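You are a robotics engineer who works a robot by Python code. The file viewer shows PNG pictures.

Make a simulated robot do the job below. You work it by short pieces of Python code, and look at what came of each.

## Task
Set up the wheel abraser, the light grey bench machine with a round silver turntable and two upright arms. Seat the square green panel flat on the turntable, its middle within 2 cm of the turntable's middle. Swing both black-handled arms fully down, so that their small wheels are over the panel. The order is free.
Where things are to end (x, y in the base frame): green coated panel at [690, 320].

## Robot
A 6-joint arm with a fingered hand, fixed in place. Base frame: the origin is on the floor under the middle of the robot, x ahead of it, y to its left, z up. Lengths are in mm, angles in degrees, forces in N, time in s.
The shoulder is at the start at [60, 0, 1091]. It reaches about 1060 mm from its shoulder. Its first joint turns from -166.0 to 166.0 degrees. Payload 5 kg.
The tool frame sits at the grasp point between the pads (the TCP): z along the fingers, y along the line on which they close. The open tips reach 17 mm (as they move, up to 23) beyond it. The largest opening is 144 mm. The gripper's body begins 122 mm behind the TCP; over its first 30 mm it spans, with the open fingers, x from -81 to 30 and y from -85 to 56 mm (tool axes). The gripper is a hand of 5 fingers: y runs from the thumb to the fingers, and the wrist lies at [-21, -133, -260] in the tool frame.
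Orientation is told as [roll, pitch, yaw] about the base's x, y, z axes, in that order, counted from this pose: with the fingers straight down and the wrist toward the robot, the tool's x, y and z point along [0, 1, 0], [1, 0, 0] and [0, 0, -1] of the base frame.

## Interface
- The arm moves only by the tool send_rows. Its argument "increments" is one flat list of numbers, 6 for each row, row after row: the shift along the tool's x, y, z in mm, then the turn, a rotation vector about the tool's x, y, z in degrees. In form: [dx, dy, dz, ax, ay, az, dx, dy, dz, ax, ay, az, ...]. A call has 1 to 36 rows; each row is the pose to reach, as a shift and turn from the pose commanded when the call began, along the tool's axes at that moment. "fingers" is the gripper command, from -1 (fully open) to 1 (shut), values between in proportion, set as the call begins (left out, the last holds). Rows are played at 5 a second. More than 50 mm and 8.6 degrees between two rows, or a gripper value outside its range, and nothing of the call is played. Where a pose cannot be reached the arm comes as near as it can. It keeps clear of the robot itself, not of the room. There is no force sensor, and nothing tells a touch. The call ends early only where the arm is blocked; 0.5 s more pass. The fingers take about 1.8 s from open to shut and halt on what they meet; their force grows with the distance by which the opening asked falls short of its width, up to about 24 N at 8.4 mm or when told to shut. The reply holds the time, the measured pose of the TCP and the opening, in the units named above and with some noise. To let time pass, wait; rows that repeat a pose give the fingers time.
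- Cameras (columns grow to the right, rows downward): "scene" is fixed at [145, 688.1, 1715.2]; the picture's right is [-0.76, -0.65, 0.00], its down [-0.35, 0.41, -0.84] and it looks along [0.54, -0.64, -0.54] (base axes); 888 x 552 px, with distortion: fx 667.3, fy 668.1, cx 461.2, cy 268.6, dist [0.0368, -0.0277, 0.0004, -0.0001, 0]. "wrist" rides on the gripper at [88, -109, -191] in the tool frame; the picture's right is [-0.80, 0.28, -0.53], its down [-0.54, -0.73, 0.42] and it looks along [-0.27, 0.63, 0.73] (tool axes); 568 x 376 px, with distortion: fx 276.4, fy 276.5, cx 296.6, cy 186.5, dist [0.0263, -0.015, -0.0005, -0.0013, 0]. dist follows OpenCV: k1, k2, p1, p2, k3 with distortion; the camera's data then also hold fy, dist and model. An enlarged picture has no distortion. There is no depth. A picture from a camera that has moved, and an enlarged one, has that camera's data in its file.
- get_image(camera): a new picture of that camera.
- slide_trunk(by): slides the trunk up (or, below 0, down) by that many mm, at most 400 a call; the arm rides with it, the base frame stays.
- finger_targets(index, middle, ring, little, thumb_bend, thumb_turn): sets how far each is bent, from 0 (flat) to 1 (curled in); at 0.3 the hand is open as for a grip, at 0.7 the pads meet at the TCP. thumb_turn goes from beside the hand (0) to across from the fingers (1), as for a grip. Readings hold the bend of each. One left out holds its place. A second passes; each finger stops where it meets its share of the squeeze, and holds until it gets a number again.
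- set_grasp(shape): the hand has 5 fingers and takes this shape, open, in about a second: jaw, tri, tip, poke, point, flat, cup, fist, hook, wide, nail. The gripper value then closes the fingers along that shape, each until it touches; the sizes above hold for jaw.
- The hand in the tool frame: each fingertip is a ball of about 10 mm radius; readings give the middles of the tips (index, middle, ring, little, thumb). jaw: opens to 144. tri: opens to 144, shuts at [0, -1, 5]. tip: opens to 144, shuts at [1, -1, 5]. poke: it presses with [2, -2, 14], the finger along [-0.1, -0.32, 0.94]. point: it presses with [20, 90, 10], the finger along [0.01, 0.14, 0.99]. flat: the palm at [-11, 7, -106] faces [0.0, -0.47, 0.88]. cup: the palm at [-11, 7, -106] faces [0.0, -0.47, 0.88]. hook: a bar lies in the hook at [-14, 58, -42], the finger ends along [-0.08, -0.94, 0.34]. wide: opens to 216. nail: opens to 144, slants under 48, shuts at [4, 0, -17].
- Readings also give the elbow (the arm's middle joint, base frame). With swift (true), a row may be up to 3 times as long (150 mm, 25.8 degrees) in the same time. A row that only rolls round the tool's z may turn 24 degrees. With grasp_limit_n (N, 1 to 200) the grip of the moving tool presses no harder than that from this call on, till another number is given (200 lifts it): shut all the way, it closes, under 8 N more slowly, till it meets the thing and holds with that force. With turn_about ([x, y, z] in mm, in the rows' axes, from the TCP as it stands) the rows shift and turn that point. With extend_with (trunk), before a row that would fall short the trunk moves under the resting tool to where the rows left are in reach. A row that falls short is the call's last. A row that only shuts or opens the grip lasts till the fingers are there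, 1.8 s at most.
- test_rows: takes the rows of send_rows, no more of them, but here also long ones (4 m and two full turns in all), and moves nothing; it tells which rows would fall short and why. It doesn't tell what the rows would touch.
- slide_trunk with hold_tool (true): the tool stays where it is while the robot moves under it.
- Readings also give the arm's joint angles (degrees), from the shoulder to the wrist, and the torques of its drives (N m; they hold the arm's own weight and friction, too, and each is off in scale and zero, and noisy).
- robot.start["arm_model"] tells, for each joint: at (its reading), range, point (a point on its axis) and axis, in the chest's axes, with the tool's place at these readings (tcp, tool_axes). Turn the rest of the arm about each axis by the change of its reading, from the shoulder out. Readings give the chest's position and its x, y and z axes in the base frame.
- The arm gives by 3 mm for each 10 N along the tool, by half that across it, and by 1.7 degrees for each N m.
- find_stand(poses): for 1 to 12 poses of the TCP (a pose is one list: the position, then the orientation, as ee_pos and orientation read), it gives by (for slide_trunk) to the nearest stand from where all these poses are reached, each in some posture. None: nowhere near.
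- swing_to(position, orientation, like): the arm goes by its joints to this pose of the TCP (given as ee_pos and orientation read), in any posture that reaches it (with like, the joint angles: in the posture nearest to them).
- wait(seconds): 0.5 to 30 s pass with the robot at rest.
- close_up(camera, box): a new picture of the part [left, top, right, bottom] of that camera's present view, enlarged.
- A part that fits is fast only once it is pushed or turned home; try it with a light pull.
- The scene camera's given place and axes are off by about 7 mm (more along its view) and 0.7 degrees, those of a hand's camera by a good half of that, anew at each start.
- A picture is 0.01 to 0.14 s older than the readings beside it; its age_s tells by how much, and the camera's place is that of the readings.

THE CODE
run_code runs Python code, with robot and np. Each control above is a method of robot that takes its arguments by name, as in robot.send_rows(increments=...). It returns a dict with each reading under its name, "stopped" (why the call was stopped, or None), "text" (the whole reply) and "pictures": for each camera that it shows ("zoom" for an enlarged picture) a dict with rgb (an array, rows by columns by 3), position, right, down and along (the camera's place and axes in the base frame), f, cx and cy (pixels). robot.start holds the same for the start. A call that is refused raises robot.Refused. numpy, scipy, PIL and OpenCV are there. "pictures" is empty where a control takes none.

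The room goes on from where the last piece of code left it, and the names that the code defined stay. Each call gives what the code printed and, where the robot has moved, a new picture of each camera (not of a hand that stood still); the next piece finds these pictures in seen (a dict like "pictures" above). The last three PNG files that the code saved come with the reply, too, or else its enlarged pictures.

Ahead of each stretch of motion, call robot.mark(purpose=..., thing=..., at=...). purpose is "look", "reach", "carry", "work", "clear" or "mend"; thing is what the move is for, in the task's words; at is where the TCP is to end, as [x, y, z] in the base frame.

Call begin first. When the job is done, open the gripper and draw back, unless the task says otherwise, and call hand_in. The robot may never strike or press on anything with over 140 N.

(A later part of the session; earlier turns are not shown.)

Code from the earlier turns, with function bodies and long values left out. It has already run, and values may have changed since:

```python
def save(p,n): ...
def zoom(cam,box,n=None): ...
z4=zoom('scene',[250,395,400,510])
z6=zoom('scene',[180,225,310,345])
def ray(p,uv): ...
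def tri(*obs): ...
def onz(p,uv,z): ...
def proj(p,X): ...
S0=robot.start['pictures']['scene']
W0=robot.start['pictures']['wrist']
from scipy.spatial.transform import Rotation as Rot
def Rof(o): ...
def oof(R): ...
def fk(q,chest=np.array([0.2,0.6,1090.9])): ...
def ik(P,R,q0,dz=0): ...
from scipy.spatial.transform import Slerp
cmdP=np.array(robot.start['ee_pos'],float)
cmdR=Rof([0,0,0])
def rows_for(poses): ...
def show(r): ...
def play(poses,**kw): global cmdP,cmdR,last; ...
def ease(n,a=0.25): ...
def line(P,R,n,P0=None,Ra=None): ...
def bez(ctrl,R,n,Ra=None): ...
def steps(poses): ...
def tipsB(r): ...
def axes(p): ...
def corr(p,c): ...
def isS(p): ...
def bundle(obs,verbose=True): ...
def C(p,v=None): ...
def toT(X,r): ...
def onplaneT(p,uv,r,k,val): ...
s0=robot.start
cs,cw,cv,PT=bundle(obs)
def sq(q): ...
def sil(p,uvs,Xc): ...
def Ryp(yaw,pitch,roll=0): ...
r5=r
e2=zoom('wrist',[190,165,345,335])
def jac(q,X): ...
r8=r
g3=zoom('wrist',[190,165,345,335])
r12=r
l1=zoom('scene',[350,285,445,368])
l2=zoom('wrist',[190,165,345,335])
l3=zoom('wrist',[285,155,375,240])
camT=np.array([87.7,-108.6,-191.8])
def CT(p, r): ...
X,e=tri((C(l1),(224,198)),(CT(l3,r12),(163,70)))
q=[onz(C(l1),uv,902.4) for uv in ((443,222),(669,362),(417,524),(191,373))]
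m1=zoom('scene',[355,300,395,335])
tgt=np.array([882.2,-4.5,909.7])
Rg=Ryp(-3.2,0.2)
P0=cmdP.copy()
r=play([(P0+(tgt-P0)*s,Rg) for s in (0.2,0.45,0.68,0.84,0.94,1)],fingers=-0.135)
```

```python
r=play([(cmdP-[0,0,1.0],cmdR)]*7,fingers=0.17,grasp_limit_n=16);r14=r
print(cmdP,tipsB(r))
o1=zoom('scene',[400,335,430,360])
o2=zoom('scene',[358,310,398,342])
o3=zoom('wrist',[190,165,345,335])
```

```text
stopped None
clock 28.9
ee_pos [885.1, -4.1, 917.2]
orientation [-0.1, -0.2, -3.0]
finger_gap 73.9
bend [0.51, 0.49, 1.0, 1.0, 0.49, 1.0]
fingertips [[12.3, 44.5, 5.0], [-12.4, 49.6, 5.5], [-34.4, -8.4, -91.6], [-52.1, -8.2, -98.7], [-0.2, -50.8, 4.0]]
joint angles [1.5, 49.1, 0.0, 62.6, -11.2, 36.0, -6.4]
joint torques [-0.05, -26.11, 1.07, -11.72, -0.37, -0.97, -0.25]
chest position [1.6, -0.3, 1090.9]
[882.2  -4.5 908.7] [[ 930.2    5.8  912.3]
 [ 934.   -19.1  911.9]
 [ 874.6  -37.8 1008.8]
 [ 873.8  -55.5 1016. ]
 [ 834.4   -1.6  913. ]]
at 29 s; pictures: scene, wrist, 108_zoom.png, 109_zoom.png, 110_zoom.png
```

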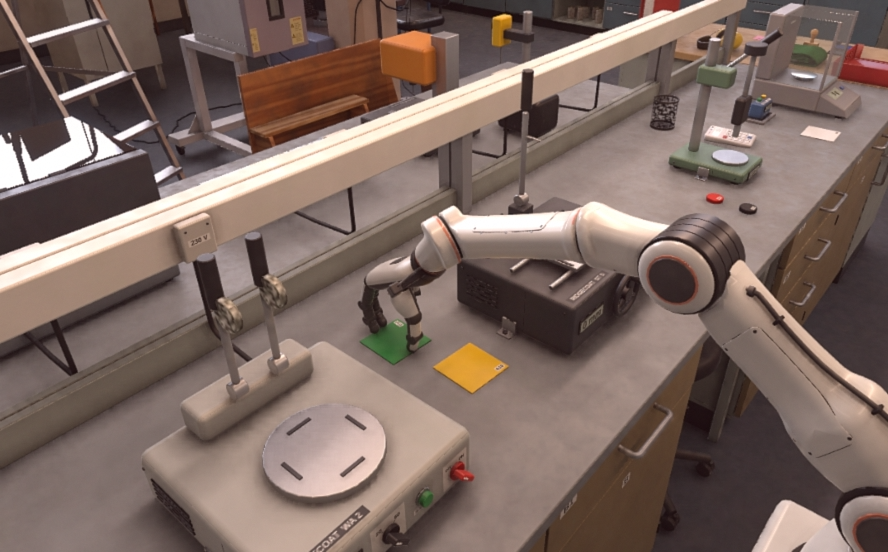

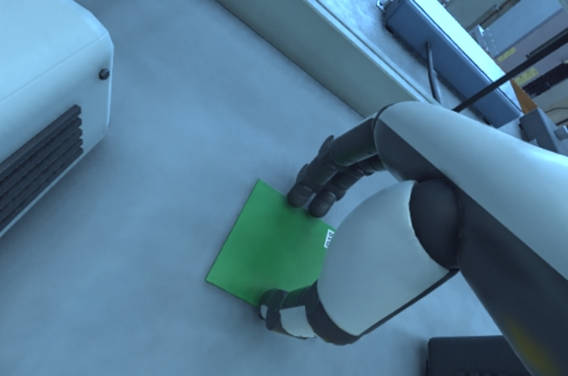

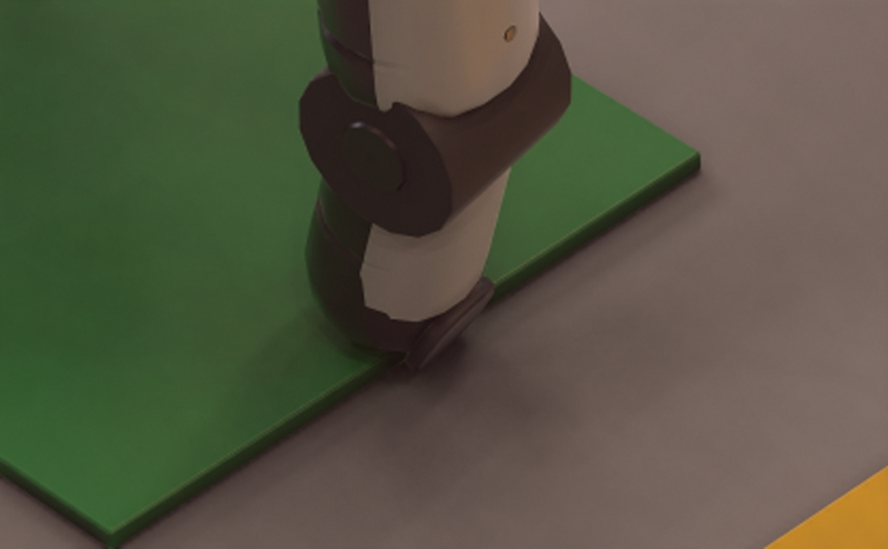

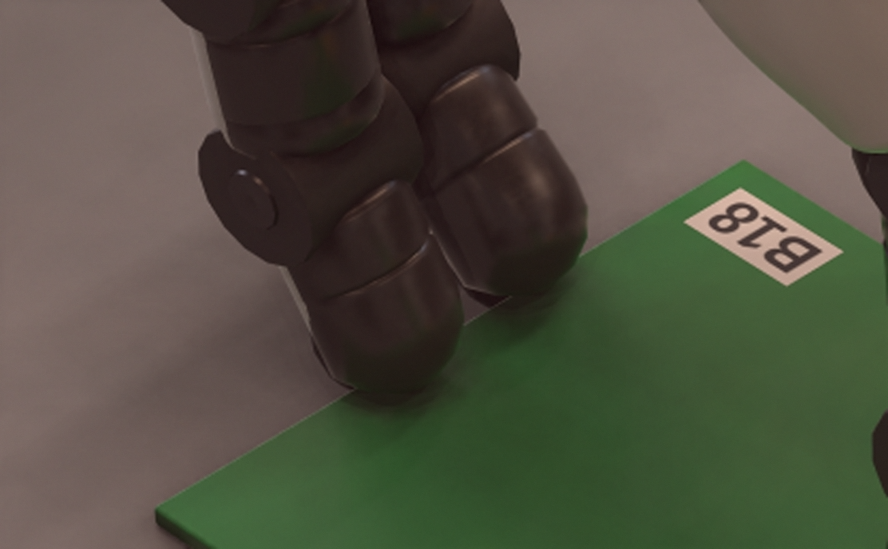

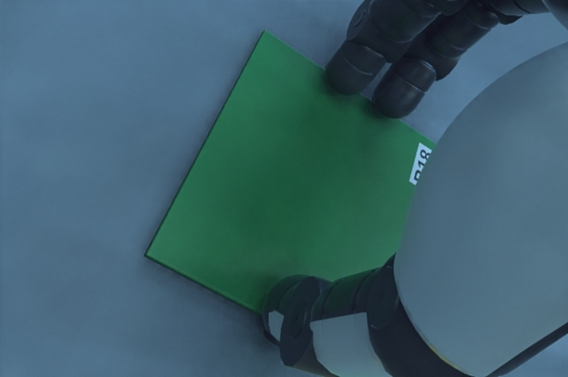

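```python
robot.mark(purpose='carry',thing='green coated panel',at=[float(x) for x in cmdP+[0,0,26]])
r=play([(cmdP+[0,0,h],cmdR) for h in (2.5,5,7.5,10,13.5,18,22.5,26)]);r15=r
print(cmdP,tipsB(r))
p1=zoom('scene',[350,290,440,368])
p2=zoom('wrist',[190,165,345,335])
p3=zoom('scene',[398,328,428,353])
```

```text
stopped None
clock 30.8
ee_pos [883.0, -4.9, 934.6]
orientation [-0.2, 0.3, -3.1]
finger_gap 74.0
bend [0.5, 0.48, 1.0, 1.0, 0.49, 1.0]
fingertips [[12.3, 44.5, 5.0], [-12.4, 49.6, 5.5], [-35.9, -5.5, -92.7], [-52.5, -7.8, -100.2], [-1.0, -49.2, 3.3]]
joint angles [1.6, 47.7, 0.0, 62.1, -11.6, 38.6, -7.5]
joint torques [-0.13, -36.3, 0.95, -18.87, -0.18, -2.3, -0.02]
chest position [2.4, -0.6, 1090.8]
[882.2  -4.5 934.7] [[ 928.1    5.   929.3]
 [ 931.8  -20.   928.9]
 [ 876.1  -40.2 1027.5]
 [ 872.9  -56.6 1035. ]
 [ 833.8   -3.2  931.6]]
at 31 s; pictures: scene, wrist, 113_zoom.png, 114_zoom.png, 115_zoom.png
```

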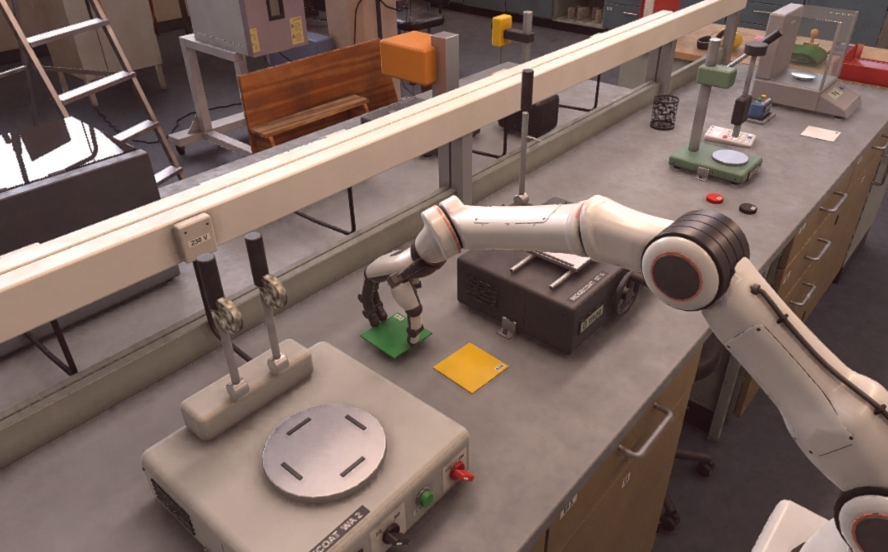

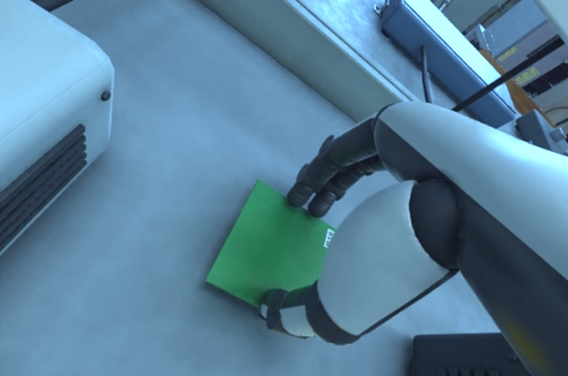

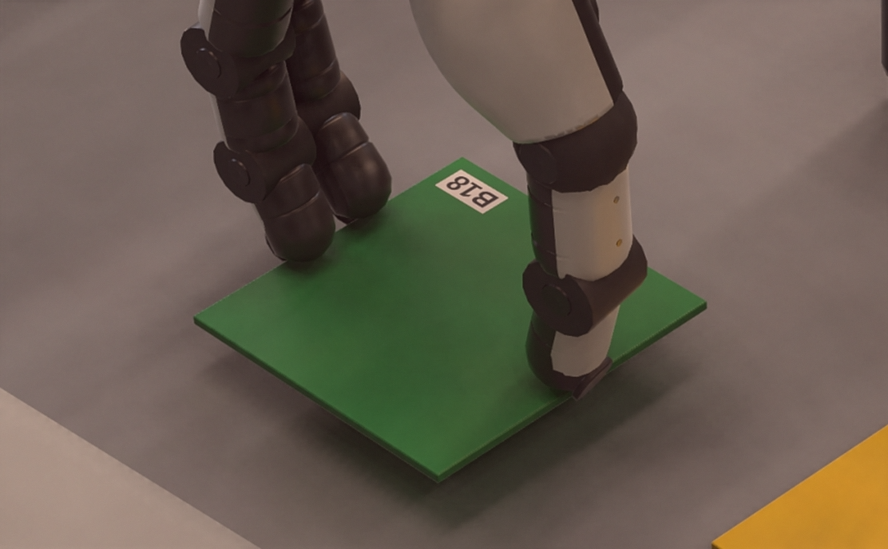

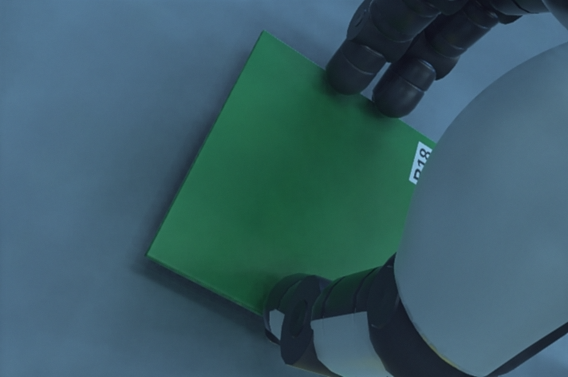

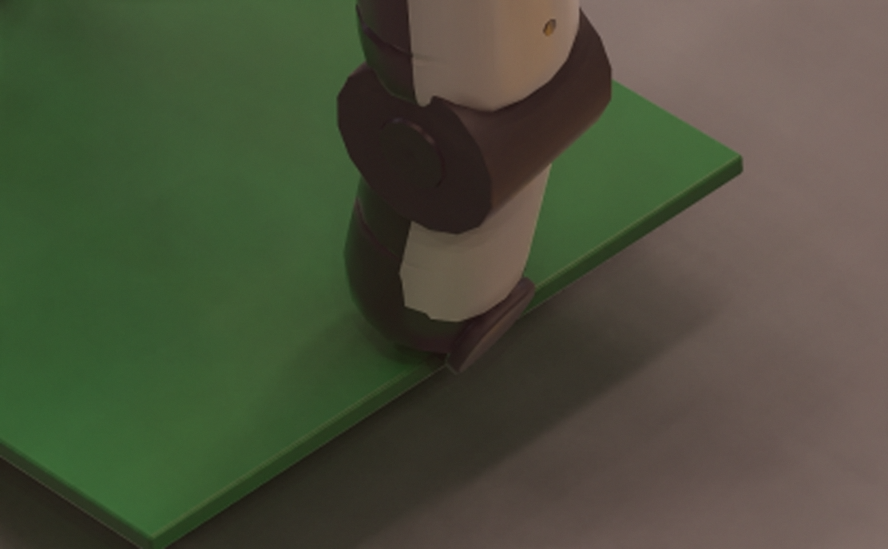

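```python
zt=934.6-15.0
q=[onz(C(p1),uv,zt) for uv in ((462,157),(706,303),(439,477),(193,319))];print(sq(q));print(np.array([toT(x,r15) for x in q]))
print(np.array([toT(onz(CT(p2,r15),uv,zt),r15) for uv in ((147,255),(262,31))]))
for uv in ((322,342),(468,430),(145,455)): print('body corner',onz(C(S0),uv,1000))
TC=np.mean([PT['s%d'%i] for i in range(4)],0);print(TC)
tgt=np.array([TC[0]+1.8,TC[1]-0.5,1048])
path=bez([cmdP,[880,-5,1090],[700,0,1105],[692,270,1095],tgt],Ryp(0,0.1),24)
print(steps(path));print(np.array([p[0] for p in path]))
print(robot.test_rows(increments=rows_for(path))['text'])
```

```text
(array([879.8,  -4.8, 919.6]), np.float64(-2.7), np.float64(-2.5), array([ 99.4,  99.4,  99. , 100.6]))
[[-50.   47.   14.9]
 [-50.1 -52.4  15.4]
 [ 49.3 -53.1  15.1]
 [ 50.6  45.8  14.6]]
[[ 49.5 -52.9  15.1]
 [ 50.2  45.6  14.6]]
body corner [ 886.7  161.3 1000. ]
body corner [ 565.2  157.4 1000. ]
body corner [ 883.2  480.8 1000. ]
[ 689.8  318.7 1017.3]
(np.float64(27.494362409086122), np.float64(0.17786453959650841))
[[ 882.2   -4.5  937. ]
 [ 881.8   -4.5  943.9]
 [ 880.7   -4.5  955.3]
 [ 877.7   -4.2  971. ]
 [ 871.3   -3.3  990.6]
 [ 859.9   -0.5 1012.8]
 [ 843.5    5.5 1034. ]
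 [ 824.5   15.2 1051.3]
 [ 804.8   28.9 1064.6]
 [ 785.6   46.  1074.2]
 [ 768.    66.1 1080.8]
 [ 752.3   88.3 1084.9]
 [ 738.7  112.1 1087. ]
 [ 727.1  137.  1087.5]
 [ 717.3  162.6 1086.6]
 [ 709.3  188.9 1084.5]
 [ 702.9  215.4 1081.2]
 [ 698.   242.1 1076.6]
 [ 694.7  266.4 1071.1]
 [ 692.9  286.1 1065.1]
 [ 692.1  300.9 1059.1]
 [ 691.7  311.  1053.6]
 [ 691.6  316.5 1049.5]
 [ 691.6  318.2 1048. ]]
every row is in reach
fingertips at the last pose, as now bent (base frame): [[738.0, 331.0, 1044.0], [742.0, 307.0, 1044.0], [687.0, 283.0, 1142.0], [685.0, 267.0, 1149.0], [644.0, 318.0, 1045.0]]
at 31 s; pictures: scene, wrist
```

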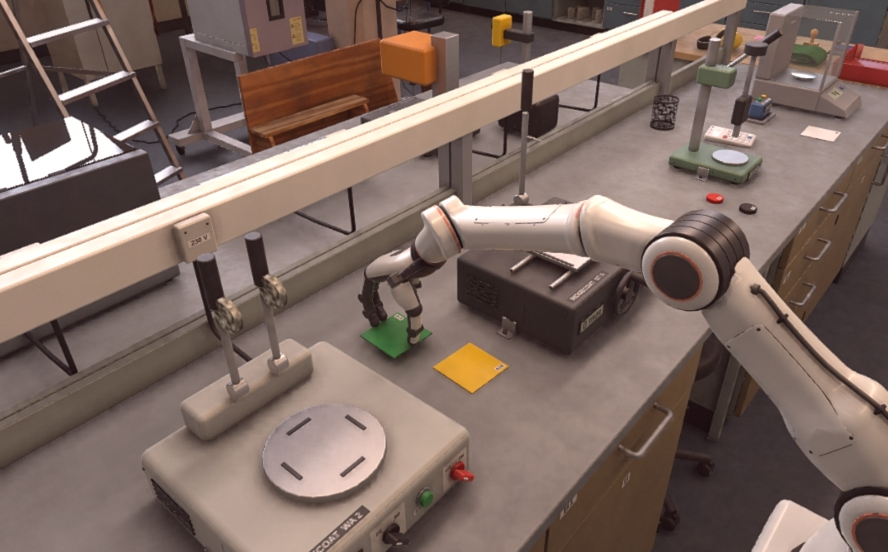

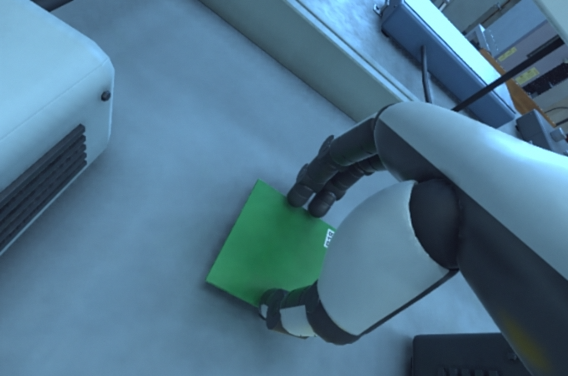

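```python
tgt=np.array([692.2,318.7,1046])
path=bez([cmdP,[880,-5,1080],[700,0,1090],[692,270,1080],tgt],Ryp(-0.3,0.1),22)
robot.mark(purpose='carry',thing='green coated panel',at=[692.2,318.7,1033.0])
r=play(path);r16=r
q1=zoom('scene',[245,370,405,510])
q2=zoom('wrist',[170,150,350,345])
q3=zoom('scene',[160,220,420,450])
```

```text
stopped None
clock 36.2
ee_pos [693.5, 318.9, 1048.0]
orientation [0.0, 0.0, -0.4]
finger_gap 73.9
bend [0.5, 0.48, 1.0, 1.0, 0.49, 1.0]
fingertips [[12.3, 44.5, 5.0], [-12.4, 49.6, 5.5], [-35.9, -5.5, -92.7], [-52.5, -7.8, -100.2], [-1.0, -49.2, 3.3]]
joint angles [-30.7, 23.7, 0.0, 84.4, -40.1, 49.3, 33.6]
joint torques [-0.02, -29.02, 0.84, -18.65, -1.28, -2.06, -0.05]
chest position [1.0, 1.9, 1090.0]
at 36 s; pictures: scene, wrist, 120_zoom.png, 121_zoom.png, 122_zoom.png
```

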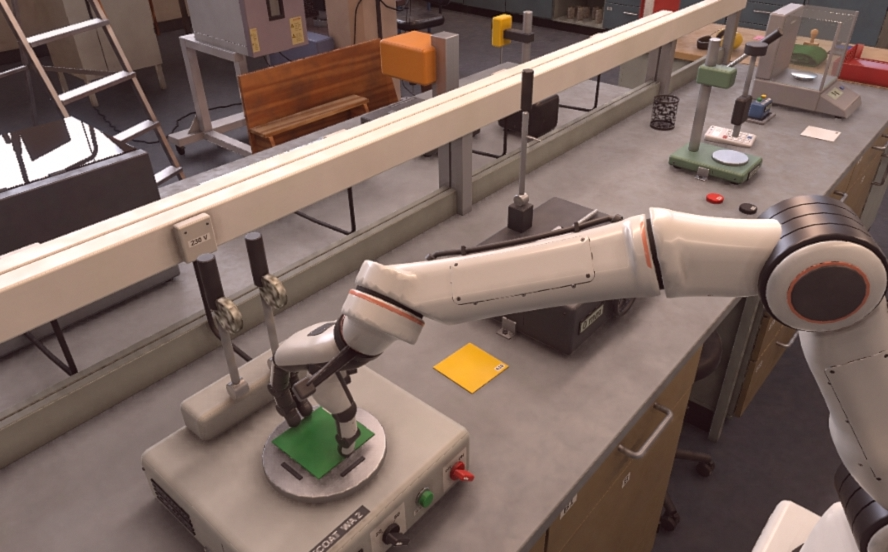

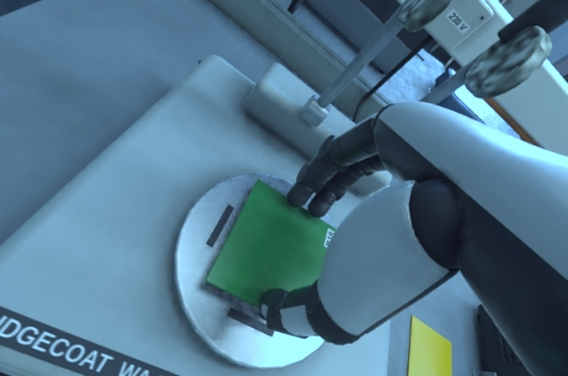

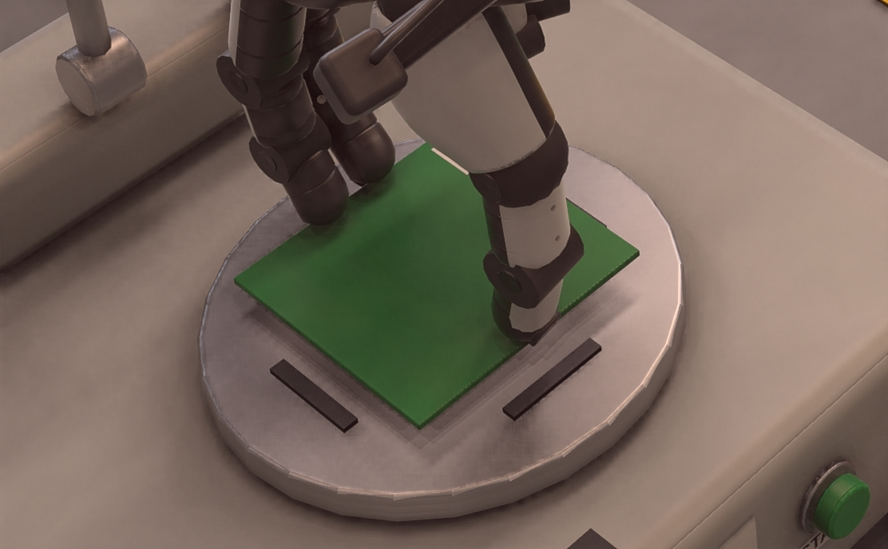

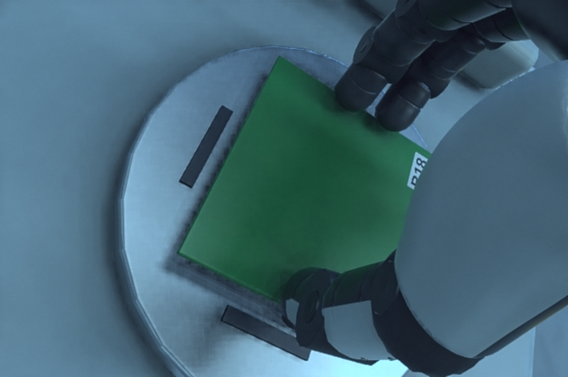

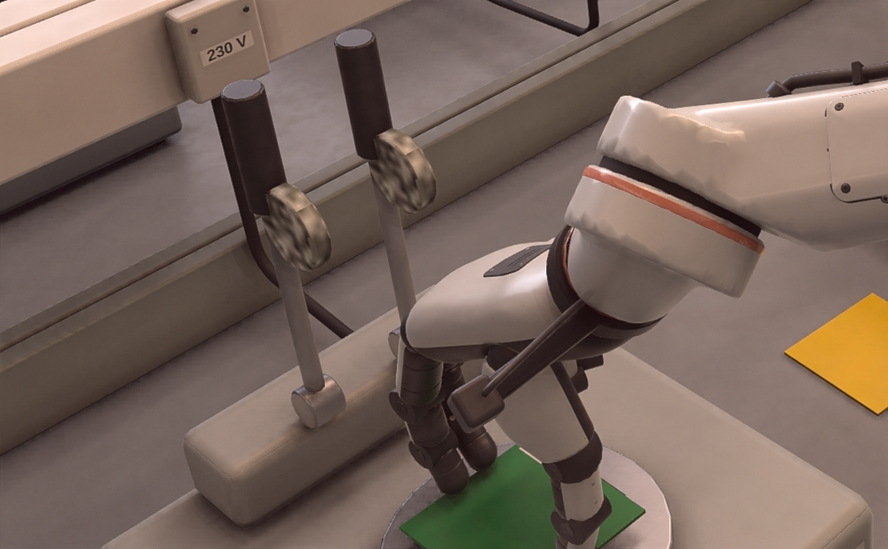

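```python
zt=1048-15.0
q=[onz(C(q1),uv,zt) for uv in ((428,141),(639,251),(421,425),(234,280))];print(sq(q));print(np.array(q))
W=CT(q2,r16)
print('wrist plate',np.array([onz(W,uv,zt) for uv in ((179,254),(279,56))]))
print('stop s3 scene',np.array([onz(C(q1),uv,1017.3) for uv in ((283,359),(357,417),(344,428),(270,369))]))
print('stop s3 wrist',np.array([onz(W,uv,1017.3) for uv in ((233,110),(192,187),(180,181),(222,106))]))
print('stop s2 scene',np.array([onz(C(q1),uv,1017.3) for uv in ((503,407),(590,338),(601,346),(514,416))]))
print('stop s2 wrist',np.array([onz(W,uv,1017.3) for uv in ((227,306),(222,320),(306,359))]))
for a,b in (((283,359),(233,110)),((357,417),(192,187)),((344,428),(180,181)),((270,369),(222,106)),((503,407),(227,306)),((514,416),(222,320)),((421,425),(179,254)),((234,280),(279,56))): print(tri((C(q1),a),(W,b)))
print('all stops', [np.array([onz(C(z4),uv,1017.3) for uv in u]) for u in (((270,190),(377,114)),((538,105),(628,166)),((516,379),(622,292)),((248,318),(339,392)))])
```

```text
(array([ 689.4,  322.1, 1033. ]), np.float64(3.7), np.float64(0.4), array([100.1,  98.8,  98.9,  87.5]))
[[ 739.4  281.6 1033. ]
 [ 640.   269.5 1033. ]
 [ 639.6  368.3 1033. ]
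 [ 738.5  369.1 1033. ]]
wrist plate [[ 640.2  368.3 1033. ]
 [ 739.8  368.8 1033. ]]
stop s3 scene [[ 709.8  373.  1017.3]
 [ 670.4  372.5 1017.3]
 [ 670.1  378.3 1017.3]
 [ 709.6  378.5 1017.3]]
stop s3 wrist [[ 711.   373.5 1017.3]
 [ 670.1  373.3 1017.3]
 [ 669.9  378.8 1017.3]
 [ 709.8  378.8 1017.3]]
stop s2 scene [[ 635.9  338.3 1017.3]
 [ 635.5  298.9 1017.3]
 [ 629.9  298.9 1017.3]
 [ 630.2  338.4 1017.3]]
stop s2 wrist [[ 635.1  339.2 1017.3]
 [ 629.9  338.8 1017.3]
 [ 630.1  299.6 1017.3]]
(array([ 710.6,  373.1, 1017. ]), [0.6, 0.6])
(array([ 669.4,  373.3, 1018.8]), [0.2, 0.2])
(array([ 669.4,  378.8, 1018.3]), [0.1, 0.1])
(array([ 709.5,  378.7, 1017.6]), [0.1, 0.1])
(array([ 634.6,  339.5, 1019.1]), [0.3, 0.3])
(array([ 629.7,  338.9, 1017.9]), [0.1, 0.1])
(array([ 640.4,  368. , 1032. ]), [0.2, 0.2])
(array([ 740.5,  368.4, 1031.3]), [0.4, 0.4])
all stops [array([[ 743.9,  338.7, 1017.3],
       [ 743.8,  298.6, 1017.3]]), array([[ 709.2,  264.9, 1017.3],
       [ 669.8,  264.5, 1017.3]]), array([[ 635.1,  338.9, 1017.3],
       [ 635.5,  298.8, 1017.3]]), array([[ 709.6,  372.9, 1017.3],
       [ 669.1,  373.1, 1017.3]])]
at 36 s; pictures: none, as the robot has not moved
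```

```python
tgt=cmdP+[-0.2,0,-15.3]
robot.mark(purpose='carry',thing='green coated panel',at=[float(x) for x in tgt])
P0=cmdP.copy()
r=play([(P0+(tgt-P0)*s,cmdR) for s in (0.2,0.48,0.72,0.9,1)]);r17=r
s1_=zoom('scene',[255,395,395,495])
s2_=zoom('wrist',[170,150,350,345])
```

```text
stopped None
clock 37.4
ee_pos [692.7, 318.1, 1033.7]
orientation [0.3, -0.1, -0.3]
finger_gap 73.9
bend [0.5, 0.48, 1.0, 1.0, 0.49, 1.0]
fingertips [[12.3, 44.5, 5.0], [-12.4, 49.6, 5.5], [-35.9, -5.5, -92.7], [-52.5, -7.8, -100.2], [-1.0, -49.2, 3.3]]
joint angles [-30.7, 24.1, 0.0, 85.9, -40.6, 47.1, 35.8]
joint torques [-0.42, -26.98, 0.85, -16.47, -1.28, -1.69, -0.04]
chest position [0.9, 1.9, 1090.1]
at 37 s; pictures: scene, wrist, 125_zoom.png, 126_zoom.png
```

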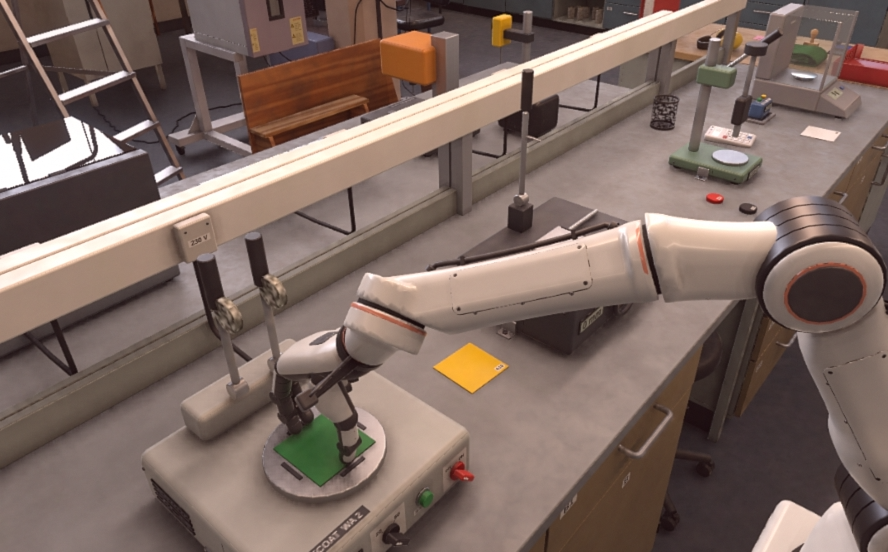

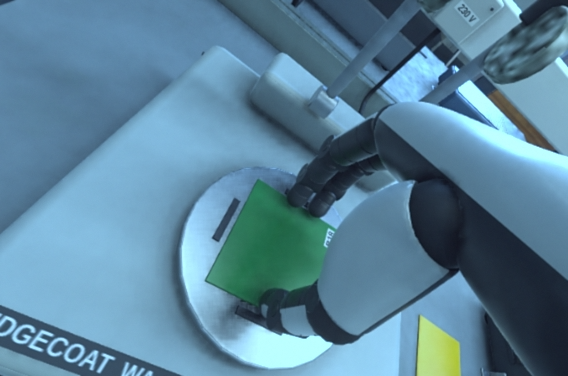

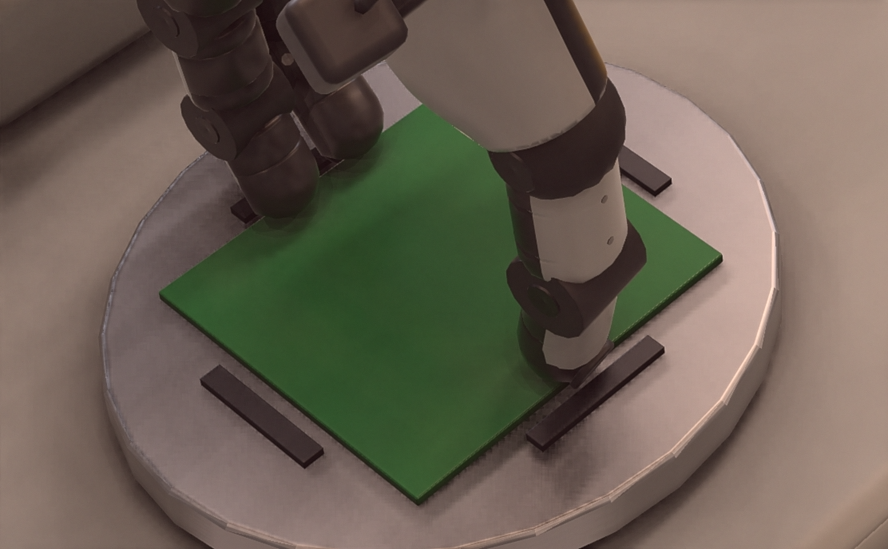

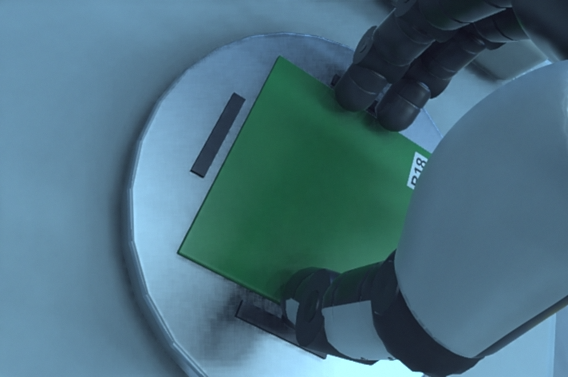

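```python
u1=zoom('wrist',[270,0,450,135])
u2=zoom('scene',[210,345,300,405])
u3=zoom('wrist',[430,0,568,100])
for n,uv,y in (('topL',(265,148),353.7),('topR',(481,50),283.7),('botL',(315,372),353.7),('botR',(519,266),283.7),('wheelL',(368,412),353.7),('wheelR',(576,304),283.7)):
    o,d=ray(C(z6),uv);print(n,o+d*(y-o[1])/d[1])
```

```text
topL [ 828.7  353.7 1285.3]
topR [ 828.6  283.7 1285.2]
botL [ 831.9  353.7 1208.2]
botR [ 831.2  283.7 1209. ]
wheelL [ 806.2  353.7 1206.2]
wheelR [ 803.6  283.7 1207.2]
at 37 s; pictures: 128_zoom.png, 129_zoom.png, 130_zoom.png
```

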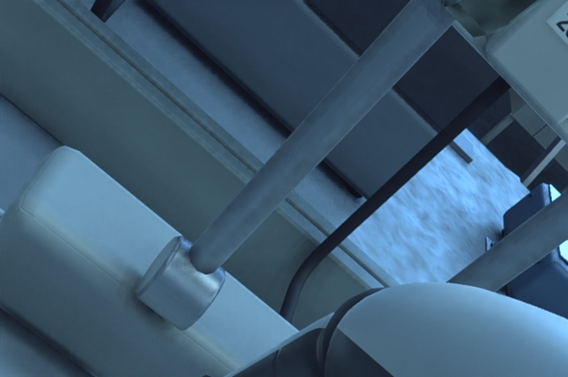

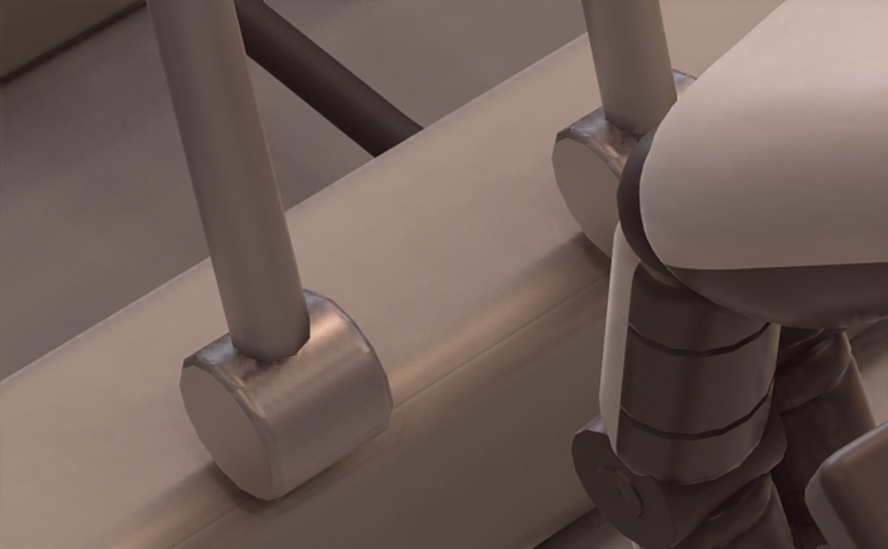

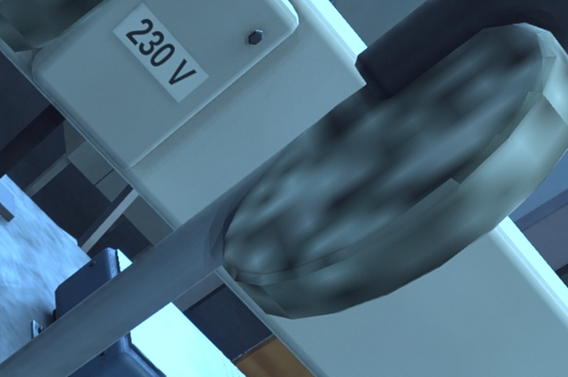

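```python
print('hinge',tri((C(u2),(287,395)),(CT(u1,r17),(181,282))))
print('rod',tri((C(u2),(197,0)),(CT(u1,r17),(300,158))))
print('wheelR',tri((C(z6),(576,304)),(CT(u3,r17),(405,170))))
HX,HZ,HY=829.5,1066.0,318.7
def Rside(a,sgn=1):
    a=np.radians(a);z=np.array([np.cos(a),0,-np.sin(a)]);y=np.array([0,sgn,0.]);return np.array([np.cross(y,z),y,z]).T
def arcP(th,rad,y=HY): th=np.radians(th);return np.array([HX-rad*np.sin(th),y,HZ+rad*np.cos(th)])
qn=np.array(r17['joint angles'])
for a0,a1 in ((45,45),(55,30),(50,20),(35,35)):
    print('a',a0,a1);q=qn
    for s in np.linspace(0,1,6):
        q,e=ik(arcP(90*s,198),Rside(a0+(a1-a0)*s),q);_,_,pts=fk(q);print('  ',round(90*s),q,e,'wrist',pts[5],'elbow',pts[3])
```

```text
hinge (array([ 827. ,  354.5, 1068.4]), [0.7, 0.7])
rod (array([ 857.9,  342.7, 1117.8]), [4.6, 4.6])
wheelR (array([ 800.1,  286.1, 1210. ]), [0.3, 0.3])
a 45 45
   0 [ -17.2   33.5    0.    48.1   15.5   59.9 -113.9] 0.0 wrist [ 660.6  185.4 1463.1] elbow [ 278.2   67.3 1364.4]
   18 [ -19.    20.4    0.    68.8   20.4   51.  -114.8] 0.0 wrist [ 599.4  185.4 1453.4] elbow [ 211.9   52.2 1408.9]
   36 [ -21.    11.     0.    85.2   25.7   42.9 -116.3] 0.0 wrist [ 544.2  185.4 1425.3] elbow [ 159.4   37.9 1430.9]
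   54 [ -22.8    5.     0.    98.7   33.2   34.8 -120. ] 0.0 wrist [ 500.4  185.4 1381.5] elbow [ 124.5   27.  1440.1]
   72 [ -24.2    2.8    0.   109.    45.8   27.2 -129.4] 0.0 wrist [ 472.3  185.4 1326.3] elbow [ 111.7   23.1 1442.5]
   90 [ -24.7    5.     0.   115.6   67.    21.9 -149. ] 0.0 wrist [ 462.6  185.4 1265.1] elbow [ 123.7   29.2 1440.1]
a 55 30
   0 [ -16.2   52.7    0.    11.7    2.1   88.  -109.1] 4.3 wrist [ 692.9  184.1 1486.1] elbow [ 353.5   85.4 1274.1]
   18 [ -18.4   24.2    0.    61.5   15.7   59.6 -111.9] 0.0 wrist [ 617.4  185.4 1467.4] elbow [ 232.    57.1 1397.7]
   36 [ -21.    11.     0.    85.2   25.7   42.9 -116.3] 0.0 wrist [ 544.2  185.4 1425.3] elbow [ 159.4   37.9 1430.9]
   54 [ -23.6    2.9    0.   103.2   41.4   27.9 -127.3] 0.0 wrist [ 483.7  185.4 1366. ] elbow [ 112.7   22.9 1442.4]
   72 [ -26.     0.     0.   116.9   80.5   17.1 -163.9] 0.0 wrist [ 440.3  185.4 1293.9] elbow [  95.6   17.2 1444.8]
   90 [ -27.7    2.5    0.   119.1   88.5   13.8 -172. ] 40.5 wrist [ 436.1  197.3 1261.1] elbow [ 108.6   25.3 1442.8]
a 50 20
   0 [ -16.7   40.2    0.    35.3    9.7   71.4 -111.1] 0.0 wrist [ 678.6  185.4 1477.1] elbow [ 307.5   74.2 1336.2]
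   18 [ -19.1   19.8    0.    70.1   21.5   49.3 -115.6] 0.0 wrist [ 596.   185.4 1450.4] elbow [ 208.3   51.2 1410.8]
   36 [ -21.9    7.7    0.    92.4   35.    32.6 -124. ] 0.0 wrist [ 521.2  185.4 1403.2] elbow [ 140.1   32.1 1436.5]
   54 [ -24.9    0.5    0.   109.9   65.3   18.6 -150.6] 0.0 wrist [ 460.   185.4 1338.4] elbow [  98.7   17.8 1444.5]
   72 [ -27.7   -1.2    0.   117.7   87.4   12.9 -172. ] 31.2 wrist [ 429.   194.  1297.4] elbow [  88.6   14.8 1445.6]
   90 [ -29.7    1.2    0.   118.9   87.2    9.3 -172. ] 81.5 wrist [ 426.2  208.8 1271.9] elbow [ 100.9   23.1 1443.9]
a 35 35
   0 [ -18.1   25.4    0.    64.9 -130.1  -41.6   78.3] 0.0 wrist [ 628.6  185.4 1430.7] elbow [ 238.3   58.1 1393.8]
   18 [ -20.1   14.7    0.    81.1 -128.6  -35.2   72.9] 0.0 wrist [ 567.4  185.4 1421. ] elbow [ 180.3   43.8 1423.3]
   36 [ -22.3    6.5    0.    95.3 -124.9  -28.4   65.2] 0.0 wrist [ 512.2  185.4 1392.9] elbow [ 133.2   29.9 1438.2]
   54 [ -24.4    1.3    0.   107.5 -114.9  -21.7   51.5] 0.0 wrist [ 468.4  185.4 1349.1] elbow [ 103.2   19.5 1443.9]
   72 [-26.    0.    0.  116.9 -90.8 -17.1  24.6] 0.0 wrist [ 440.3  185.4 1293.9] elbow [  95.6   17.2 1444.8]
   90 [-26.6   3.2   0.  122.8 -57.2 -18.7  -9.1] 0.0 wrist [ 430.6  185.4 1232.7] elbow [ 113.1   26.4 1442.1]
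at 37 s; pictures: none, as the robot has not moved
```

```python
HX,HZ,HY=829.0,1066.5,319.0
RS=Rside(45);RAD=197
pre=arcP(0,RAD,HY)-RS[:,2]*65
def smooth(x): x=np.clip(x,0,1);return x*x*(3-2*x)
n=20
pp=bez([cmdP,cmdP+[-5,0,110],[672,HY,1300],pre],cmdR,n)
sl=Slerp([0,1],Rot.from_matrix([cmdR,RS]))
e=np.r_[np.zeros(3),ease(n-3,0.2)]
path=[(pp[i][0],sl(min(1,e[i])).as_matrix()) for i in range(n)]
print(steps(path),pre)
hand=np.array([[12,52,6,11],[-12,52,6,11],[12,65,-13,14],[-12,68,-13,14],[12,64,-48,14],[-12,66,-48,14],[0,45,-95,20],[-40,45,-90,20],[0,-53,4,12],[0,-62,-26,15],[5,-55,-70,20],[88,-109,-191,25],[-60,30,-60,20],[-20,0,-140,50]],float)
def seg(p,a,b):
    a=np.array(a,float);b=np.array(b,float);t=np.clip((p-a)@(b-a)/((b-a)@(b-a)),0,1);return np.linalg.norm(p-a-t*(b-a))
def clear(P,R,th=0):
    m=1e9
    for h in hand:
        p=P+R@h[:3]
        for y in (HY-35,HY+35):
            wc=arcP(th,140,y)+24*np.array([-np.cos(np.radians(th)),0,-np.sin(np.radians(th))])
            m=min(m,seg(p,arcP(th,0,y),arcP(th,220,y))-11-h[3],np.linalg.norm(p-wc)-25-h[3])
    return round(m)
q=qn
for P,R in path:
    q,er=ik(P,R,q);print(P,oof(R),clear(P,R),q,er)
print(robot.test_rows(increments=rows_for(path))['text'])
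```

```text
(np.float64(21.645720296804136), np.float64(7.233485231551294)) [ 783.   319.  1309.5]
[ 691.9  318.7 1032.9] [ 0.   0.1 -0.3] 44 [-30.9  24.4   0.   85.6 -40.8  47.5  35.6] 0.0
[ 691.6  318.7 1039.3] [ 0.   0.1 -0.3] 42 [-30.9  24.1   0.   85.1 -40.6  48.4  34.8] 0.0
[ 691.1  318.7 1050.2] [ 0.   0.1 -0.3] 41 [-30.9  23.6   0.   84.3 -40.4  49.8  33.6] 0.0
[ 690.3  318.7 1065.3] [-0.4 -0.3  0.6] 41 [-31.   22.8   0.   83.4 -40.1  51.   31.3] 0.0
[ 689.5  318.7 1084.8] [-1.6 -1.4  3.4] 32 [-31.1  21.5   0.   82.9 -39.8  51.5  27.5] 0.0
[ 688.7  318.7 1106.4] [-3.6 -3.1  8.1] 27 [-31.3  19.8   0.   82.8 -39.2  50.8  22.1] 0.0
[ 688.4  318.8 1128. ] [-6.7 -5.1 14.5] 27 [-31.3  17.8   0.   83.2 -37.8  48.8  15.1] 0.0
[ 688.7  318.8 1149.7] [-9.9 -6.8 21.1] 23 [-31.1  16.    0.   83.4 -35.6  46.9   7.3] 0.0
[ 689.7  318.8 1171.3] [-13.4  -8.   27.8] 17 [-30.8  14.4   0.   83.2 -32.4  45.2  -1.4] 0.0
[ 691.8  318.8 1192.8] [-17.   -8.9  34.6] 18 [-30.2  13.2   0.   82.6 -28.3  43.8 -11.2] 0.0
[ 695.2  318.9 1214.2] [-20.6  -9.3  41.4] 28 [-29.5  12.4   0.   81.4 -23.4  43.  -22.1] 0.0
[ 700.4  318.9 1235.2] [-24.3  -9.4  48.3] 35 [-28.4  12.1   0.   79.6 -17.7  43.  -34.1] 0.0
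[ 708.   318.9 1255.5] [-28.   -8.9  55.1] 45 [-27.2  12.4   0.   77.  -11.6  43.8 -46.7] 0.0
[ 718.8  318.9 1274.2] [-31.6  -8.1  61.9] 52 [-25.7  13.6   0.   73.4  -5.6  45.7 -59.7] 0.0
[ 733.5  319.  1290.1] [-35.   -6.8  68.6] 44 [-24.   15.8   0.   68.9  -0.   48.7 -72.7] 0.0
[ 749.7  319.  1300.7] [-38.3  -5.2  75.2] 37 [-22.2  18.6   0.   64.1   4.9  52.1 -85.1] 0.0
[ 763.9  319.  1306. ] [-41.3  -3.2  81.6] 32 [-20.6  21.3   0.   60.    9.   55.6 -96.9] 0.0
[ 774.4  319.  1308.4] [-43.4  -1.5  86.3] 28 [ -19.4   23.6    0.    56.6   11.4   58.7 -105.1] 0.0
[ 780.9  319.  1309.3] [-44.6  -0.4  89.1] 25 [ -18.8   25.1    0.    54.3   12.6   60.8 -109.9] 0.0
[ 783.   319.  1309.5] [-45.   0.  90.] 24 [ -18.5   25.6    0.    53.5   12.9   61.5 -111.4] 0.0
every row is in reach
fingertips at the last pose, as now bent (base frame): [[779.0, 365.0, 1298.0], [796.0, 369.0, 1315.0], [744.0, 314.0, 1402.0], [750.0, 312.0, 1418.0], [788.0, 271.0, 1308.0]]
at 37 s; pictures: scene, wrist
```

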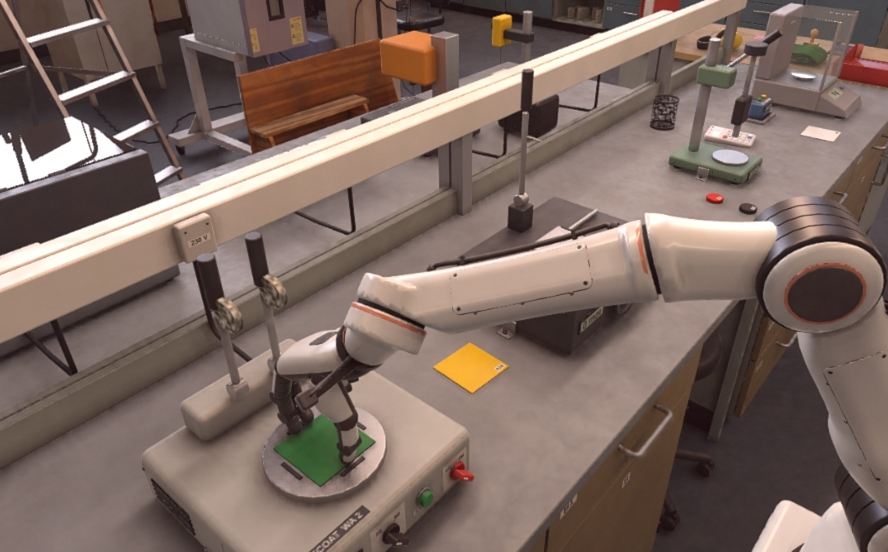

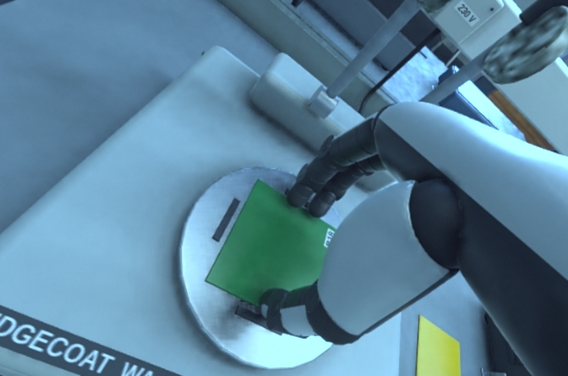

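```python
robot.mark(purpose='clear',thing='green coated panel',at=[float(x) for x in cmdP+[0,0,30]])
r=play([(cmdP+[0,0,1.0],cmdR)]*3,fingers=-0.17);r18=r
if r['finger_gap']>80:
    pp=bez([cmdP,cmdP+[-8,0,110],[655,HY,1300],pre],cmdR,n)
    sl=Slerp([0,1],Rot.from_matrix([cmdR,RS]))
    path=[(pp[i][0],sl(min(1,e[i])).as_matrix()) for i in range(n)]
    print(min(clear(*p) for p in path))
    robot.mark(purpose='reach',thing='black-handled arms',at=[float(x) for x in arcP(0,RAD,HY)-RS[:,2]*5])
    r=play(path);r19=r
    r=robot.set_grasp(shape='tip');show(r);r20=r
    v1=zoom('scene',[250,395,400,510])
    v2=zoom('scene',[170,170,350,345])
```

```text
stopped None
clock 38.5
ee_pos [691.1, 319.2, 1034.0]
orientation [0.1, 0.0, -0.4]
finger_gap 79.2
bend [0.49, 0.47, 0.96, 0.97, 0.48, 1.0]
fingertips [[12.5, 48.5, 4.5], [-12.4, 52.7, 4.9], [-35.7, -8.2, -81.9], [-52.0, -10.7, -89.9], [0.9, -49.6, 3.8]]
joint angles [-30.8, 24.1, 0.0, 85.8, -40.6, 47.3, 35.6]
joint torques [0.22, -25.37, 1.02, -16.02, -1.37, -1.8, -0.05]
chest position [0.5, 1.8, 1090.1]
at 38 s; pictures: scene, wrist
```

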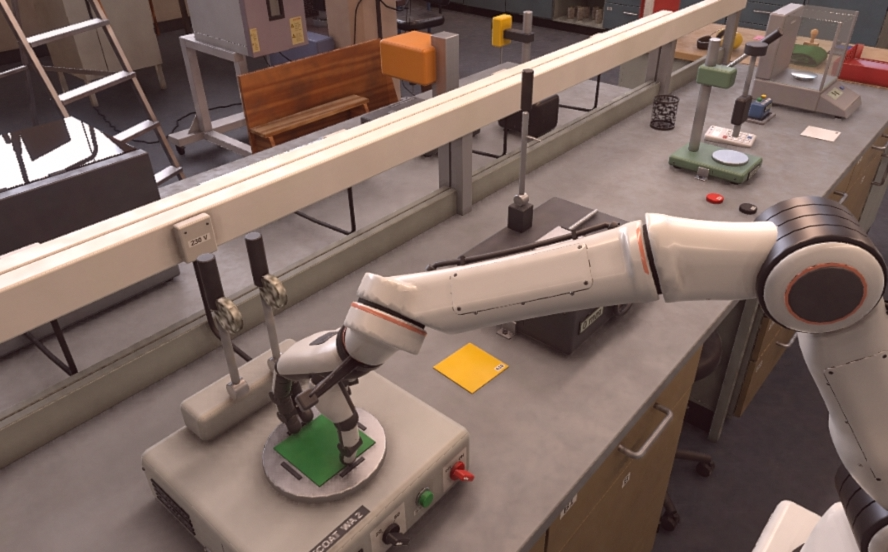

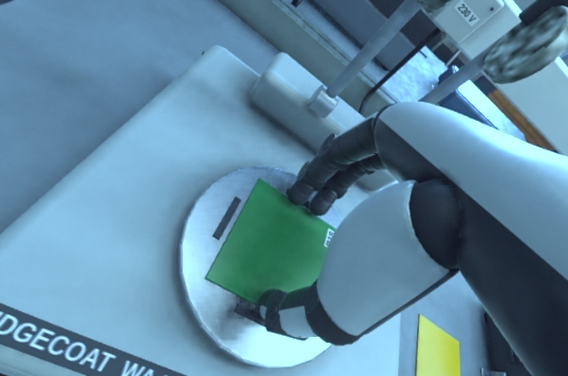

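```python
pp=bez([cmdP,cmdP+[-4,0,110],[655,HY,1300],pre],cmdR,n)
sl=Slerp([0,1],Rot.from_matrix([cmdR,RS]))
path=[(pp[i][0],sl(min(1,e[i])).as_matrix()) for i in range(n)]
print(min(clear(*p) for p in path))
robot.mark(purpose='reach',thing='black-handled arms',at=[float(x) for x in arcP(0,RAD,HY)-RS[:,2]*5])
r=play(path);r19=r
r=robot.set_grasp(shape='tip');show(r);r20=r
v1=zoom('scene',[250,395,400,510])
v2=zoom('scene',[170,170,350,345])
```

```text
21
stopped None
clock 42.9
ee_pos [784.1, 319.0, 1311.3]
orientation [-44.9, 0.0, 90.2]
finger_gap 83.6
bend [0.47, 0.46, 0.95, 0.96, 0.47, 1.0]
fingertips [[12.3, 52.3, 6.2], [-11.8, 53.3, 6.1], [-35.7, -9.4, -78.7], [-51.5, -12.8, -87.6], [0.7, -52.3, 3.6]]
joint angles [-18.5, 25.9, 0.0, 52.6, 12.5, 62.4, -111.5]
joint torques [-0.25, -27.78, 0.77, -17.22, 1.5, -1.59, 0.15]
chest position [1.1, 1.7, 1090.1]
stopped None
clock 43.8
ee_pos [783.9, 319.0, 1310.9]
orientation [-44.8, 0.1, 90.0]
finger_gap 136.0
bend [0.31, 0.91, 0.95, 0.96, 0.33, 0.99]
fingertips [[0.0, 78.9, 5.2], [-13.3, -5.0, -60.8], [-35.7, -9.4, -78.7], [-51.5, -12.8, -87.6], [0.2, -81.8, 3.5]]
joint angles [-18.5, 25.9, 0.0, 52.7, 12.6, 62.2, -111.3]
joint torques [-0.5, -27.66, 0.94, -17.61, 1.43, -1.44, 0.01]
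chest position [1.0, 1.7, 1090.1]
at 44 s; pictures: scene, wrist, 137_zoom.png, 138_zoom.png
```

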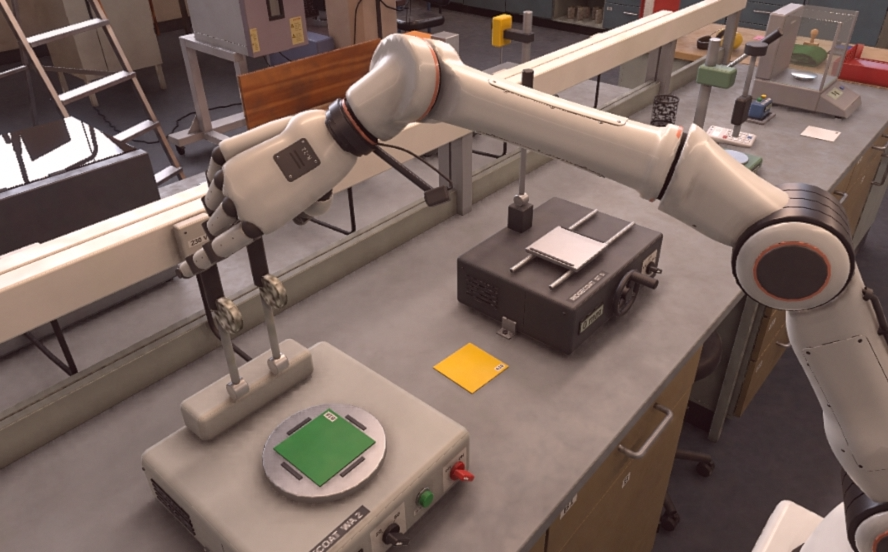

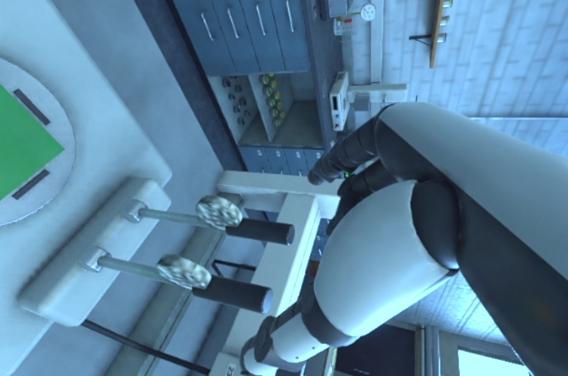

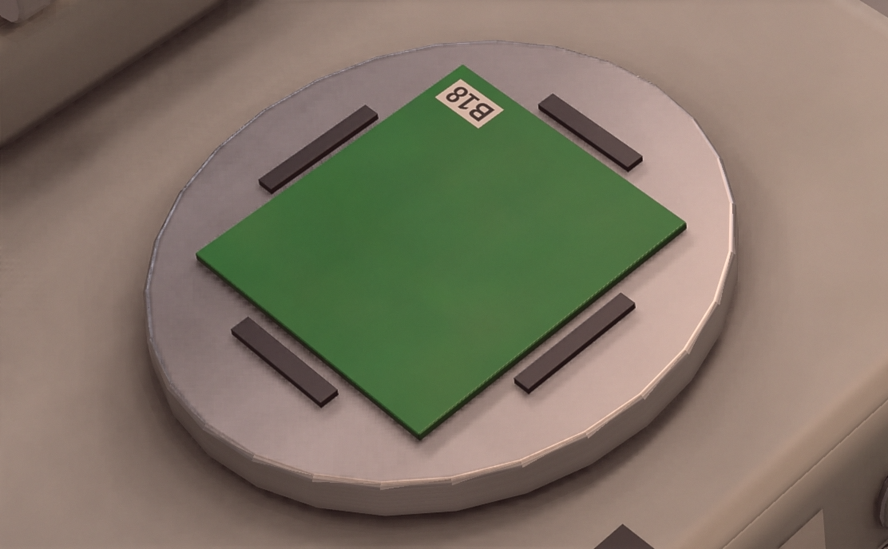

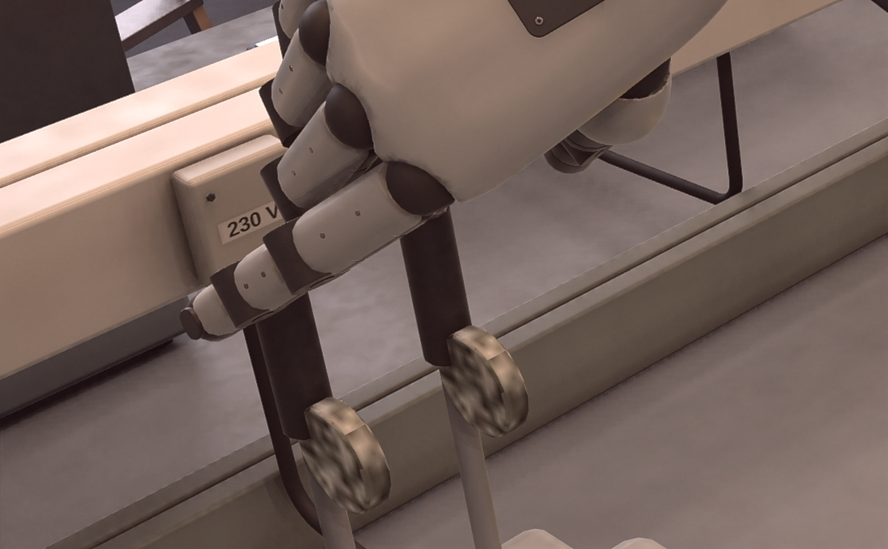

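```python
x1=zoom('wrist',[180,200,320,325])
x2=zoom('wrist',[65,185,185,290])
q=[onz(C(v1),uv,1018.3) for uv in ((462,65),(686,223),(420,433),(196,255))];print(sq(q))
```

```text
(array([ 689.6,  318.9, 1018.3]), np.float64(-0.1), np.float64(-0.3), array([99.6, 98.7, 98.7, 99.5]))
at 46 s; pictures: 140_zoom.png, 141_zoom.png
```

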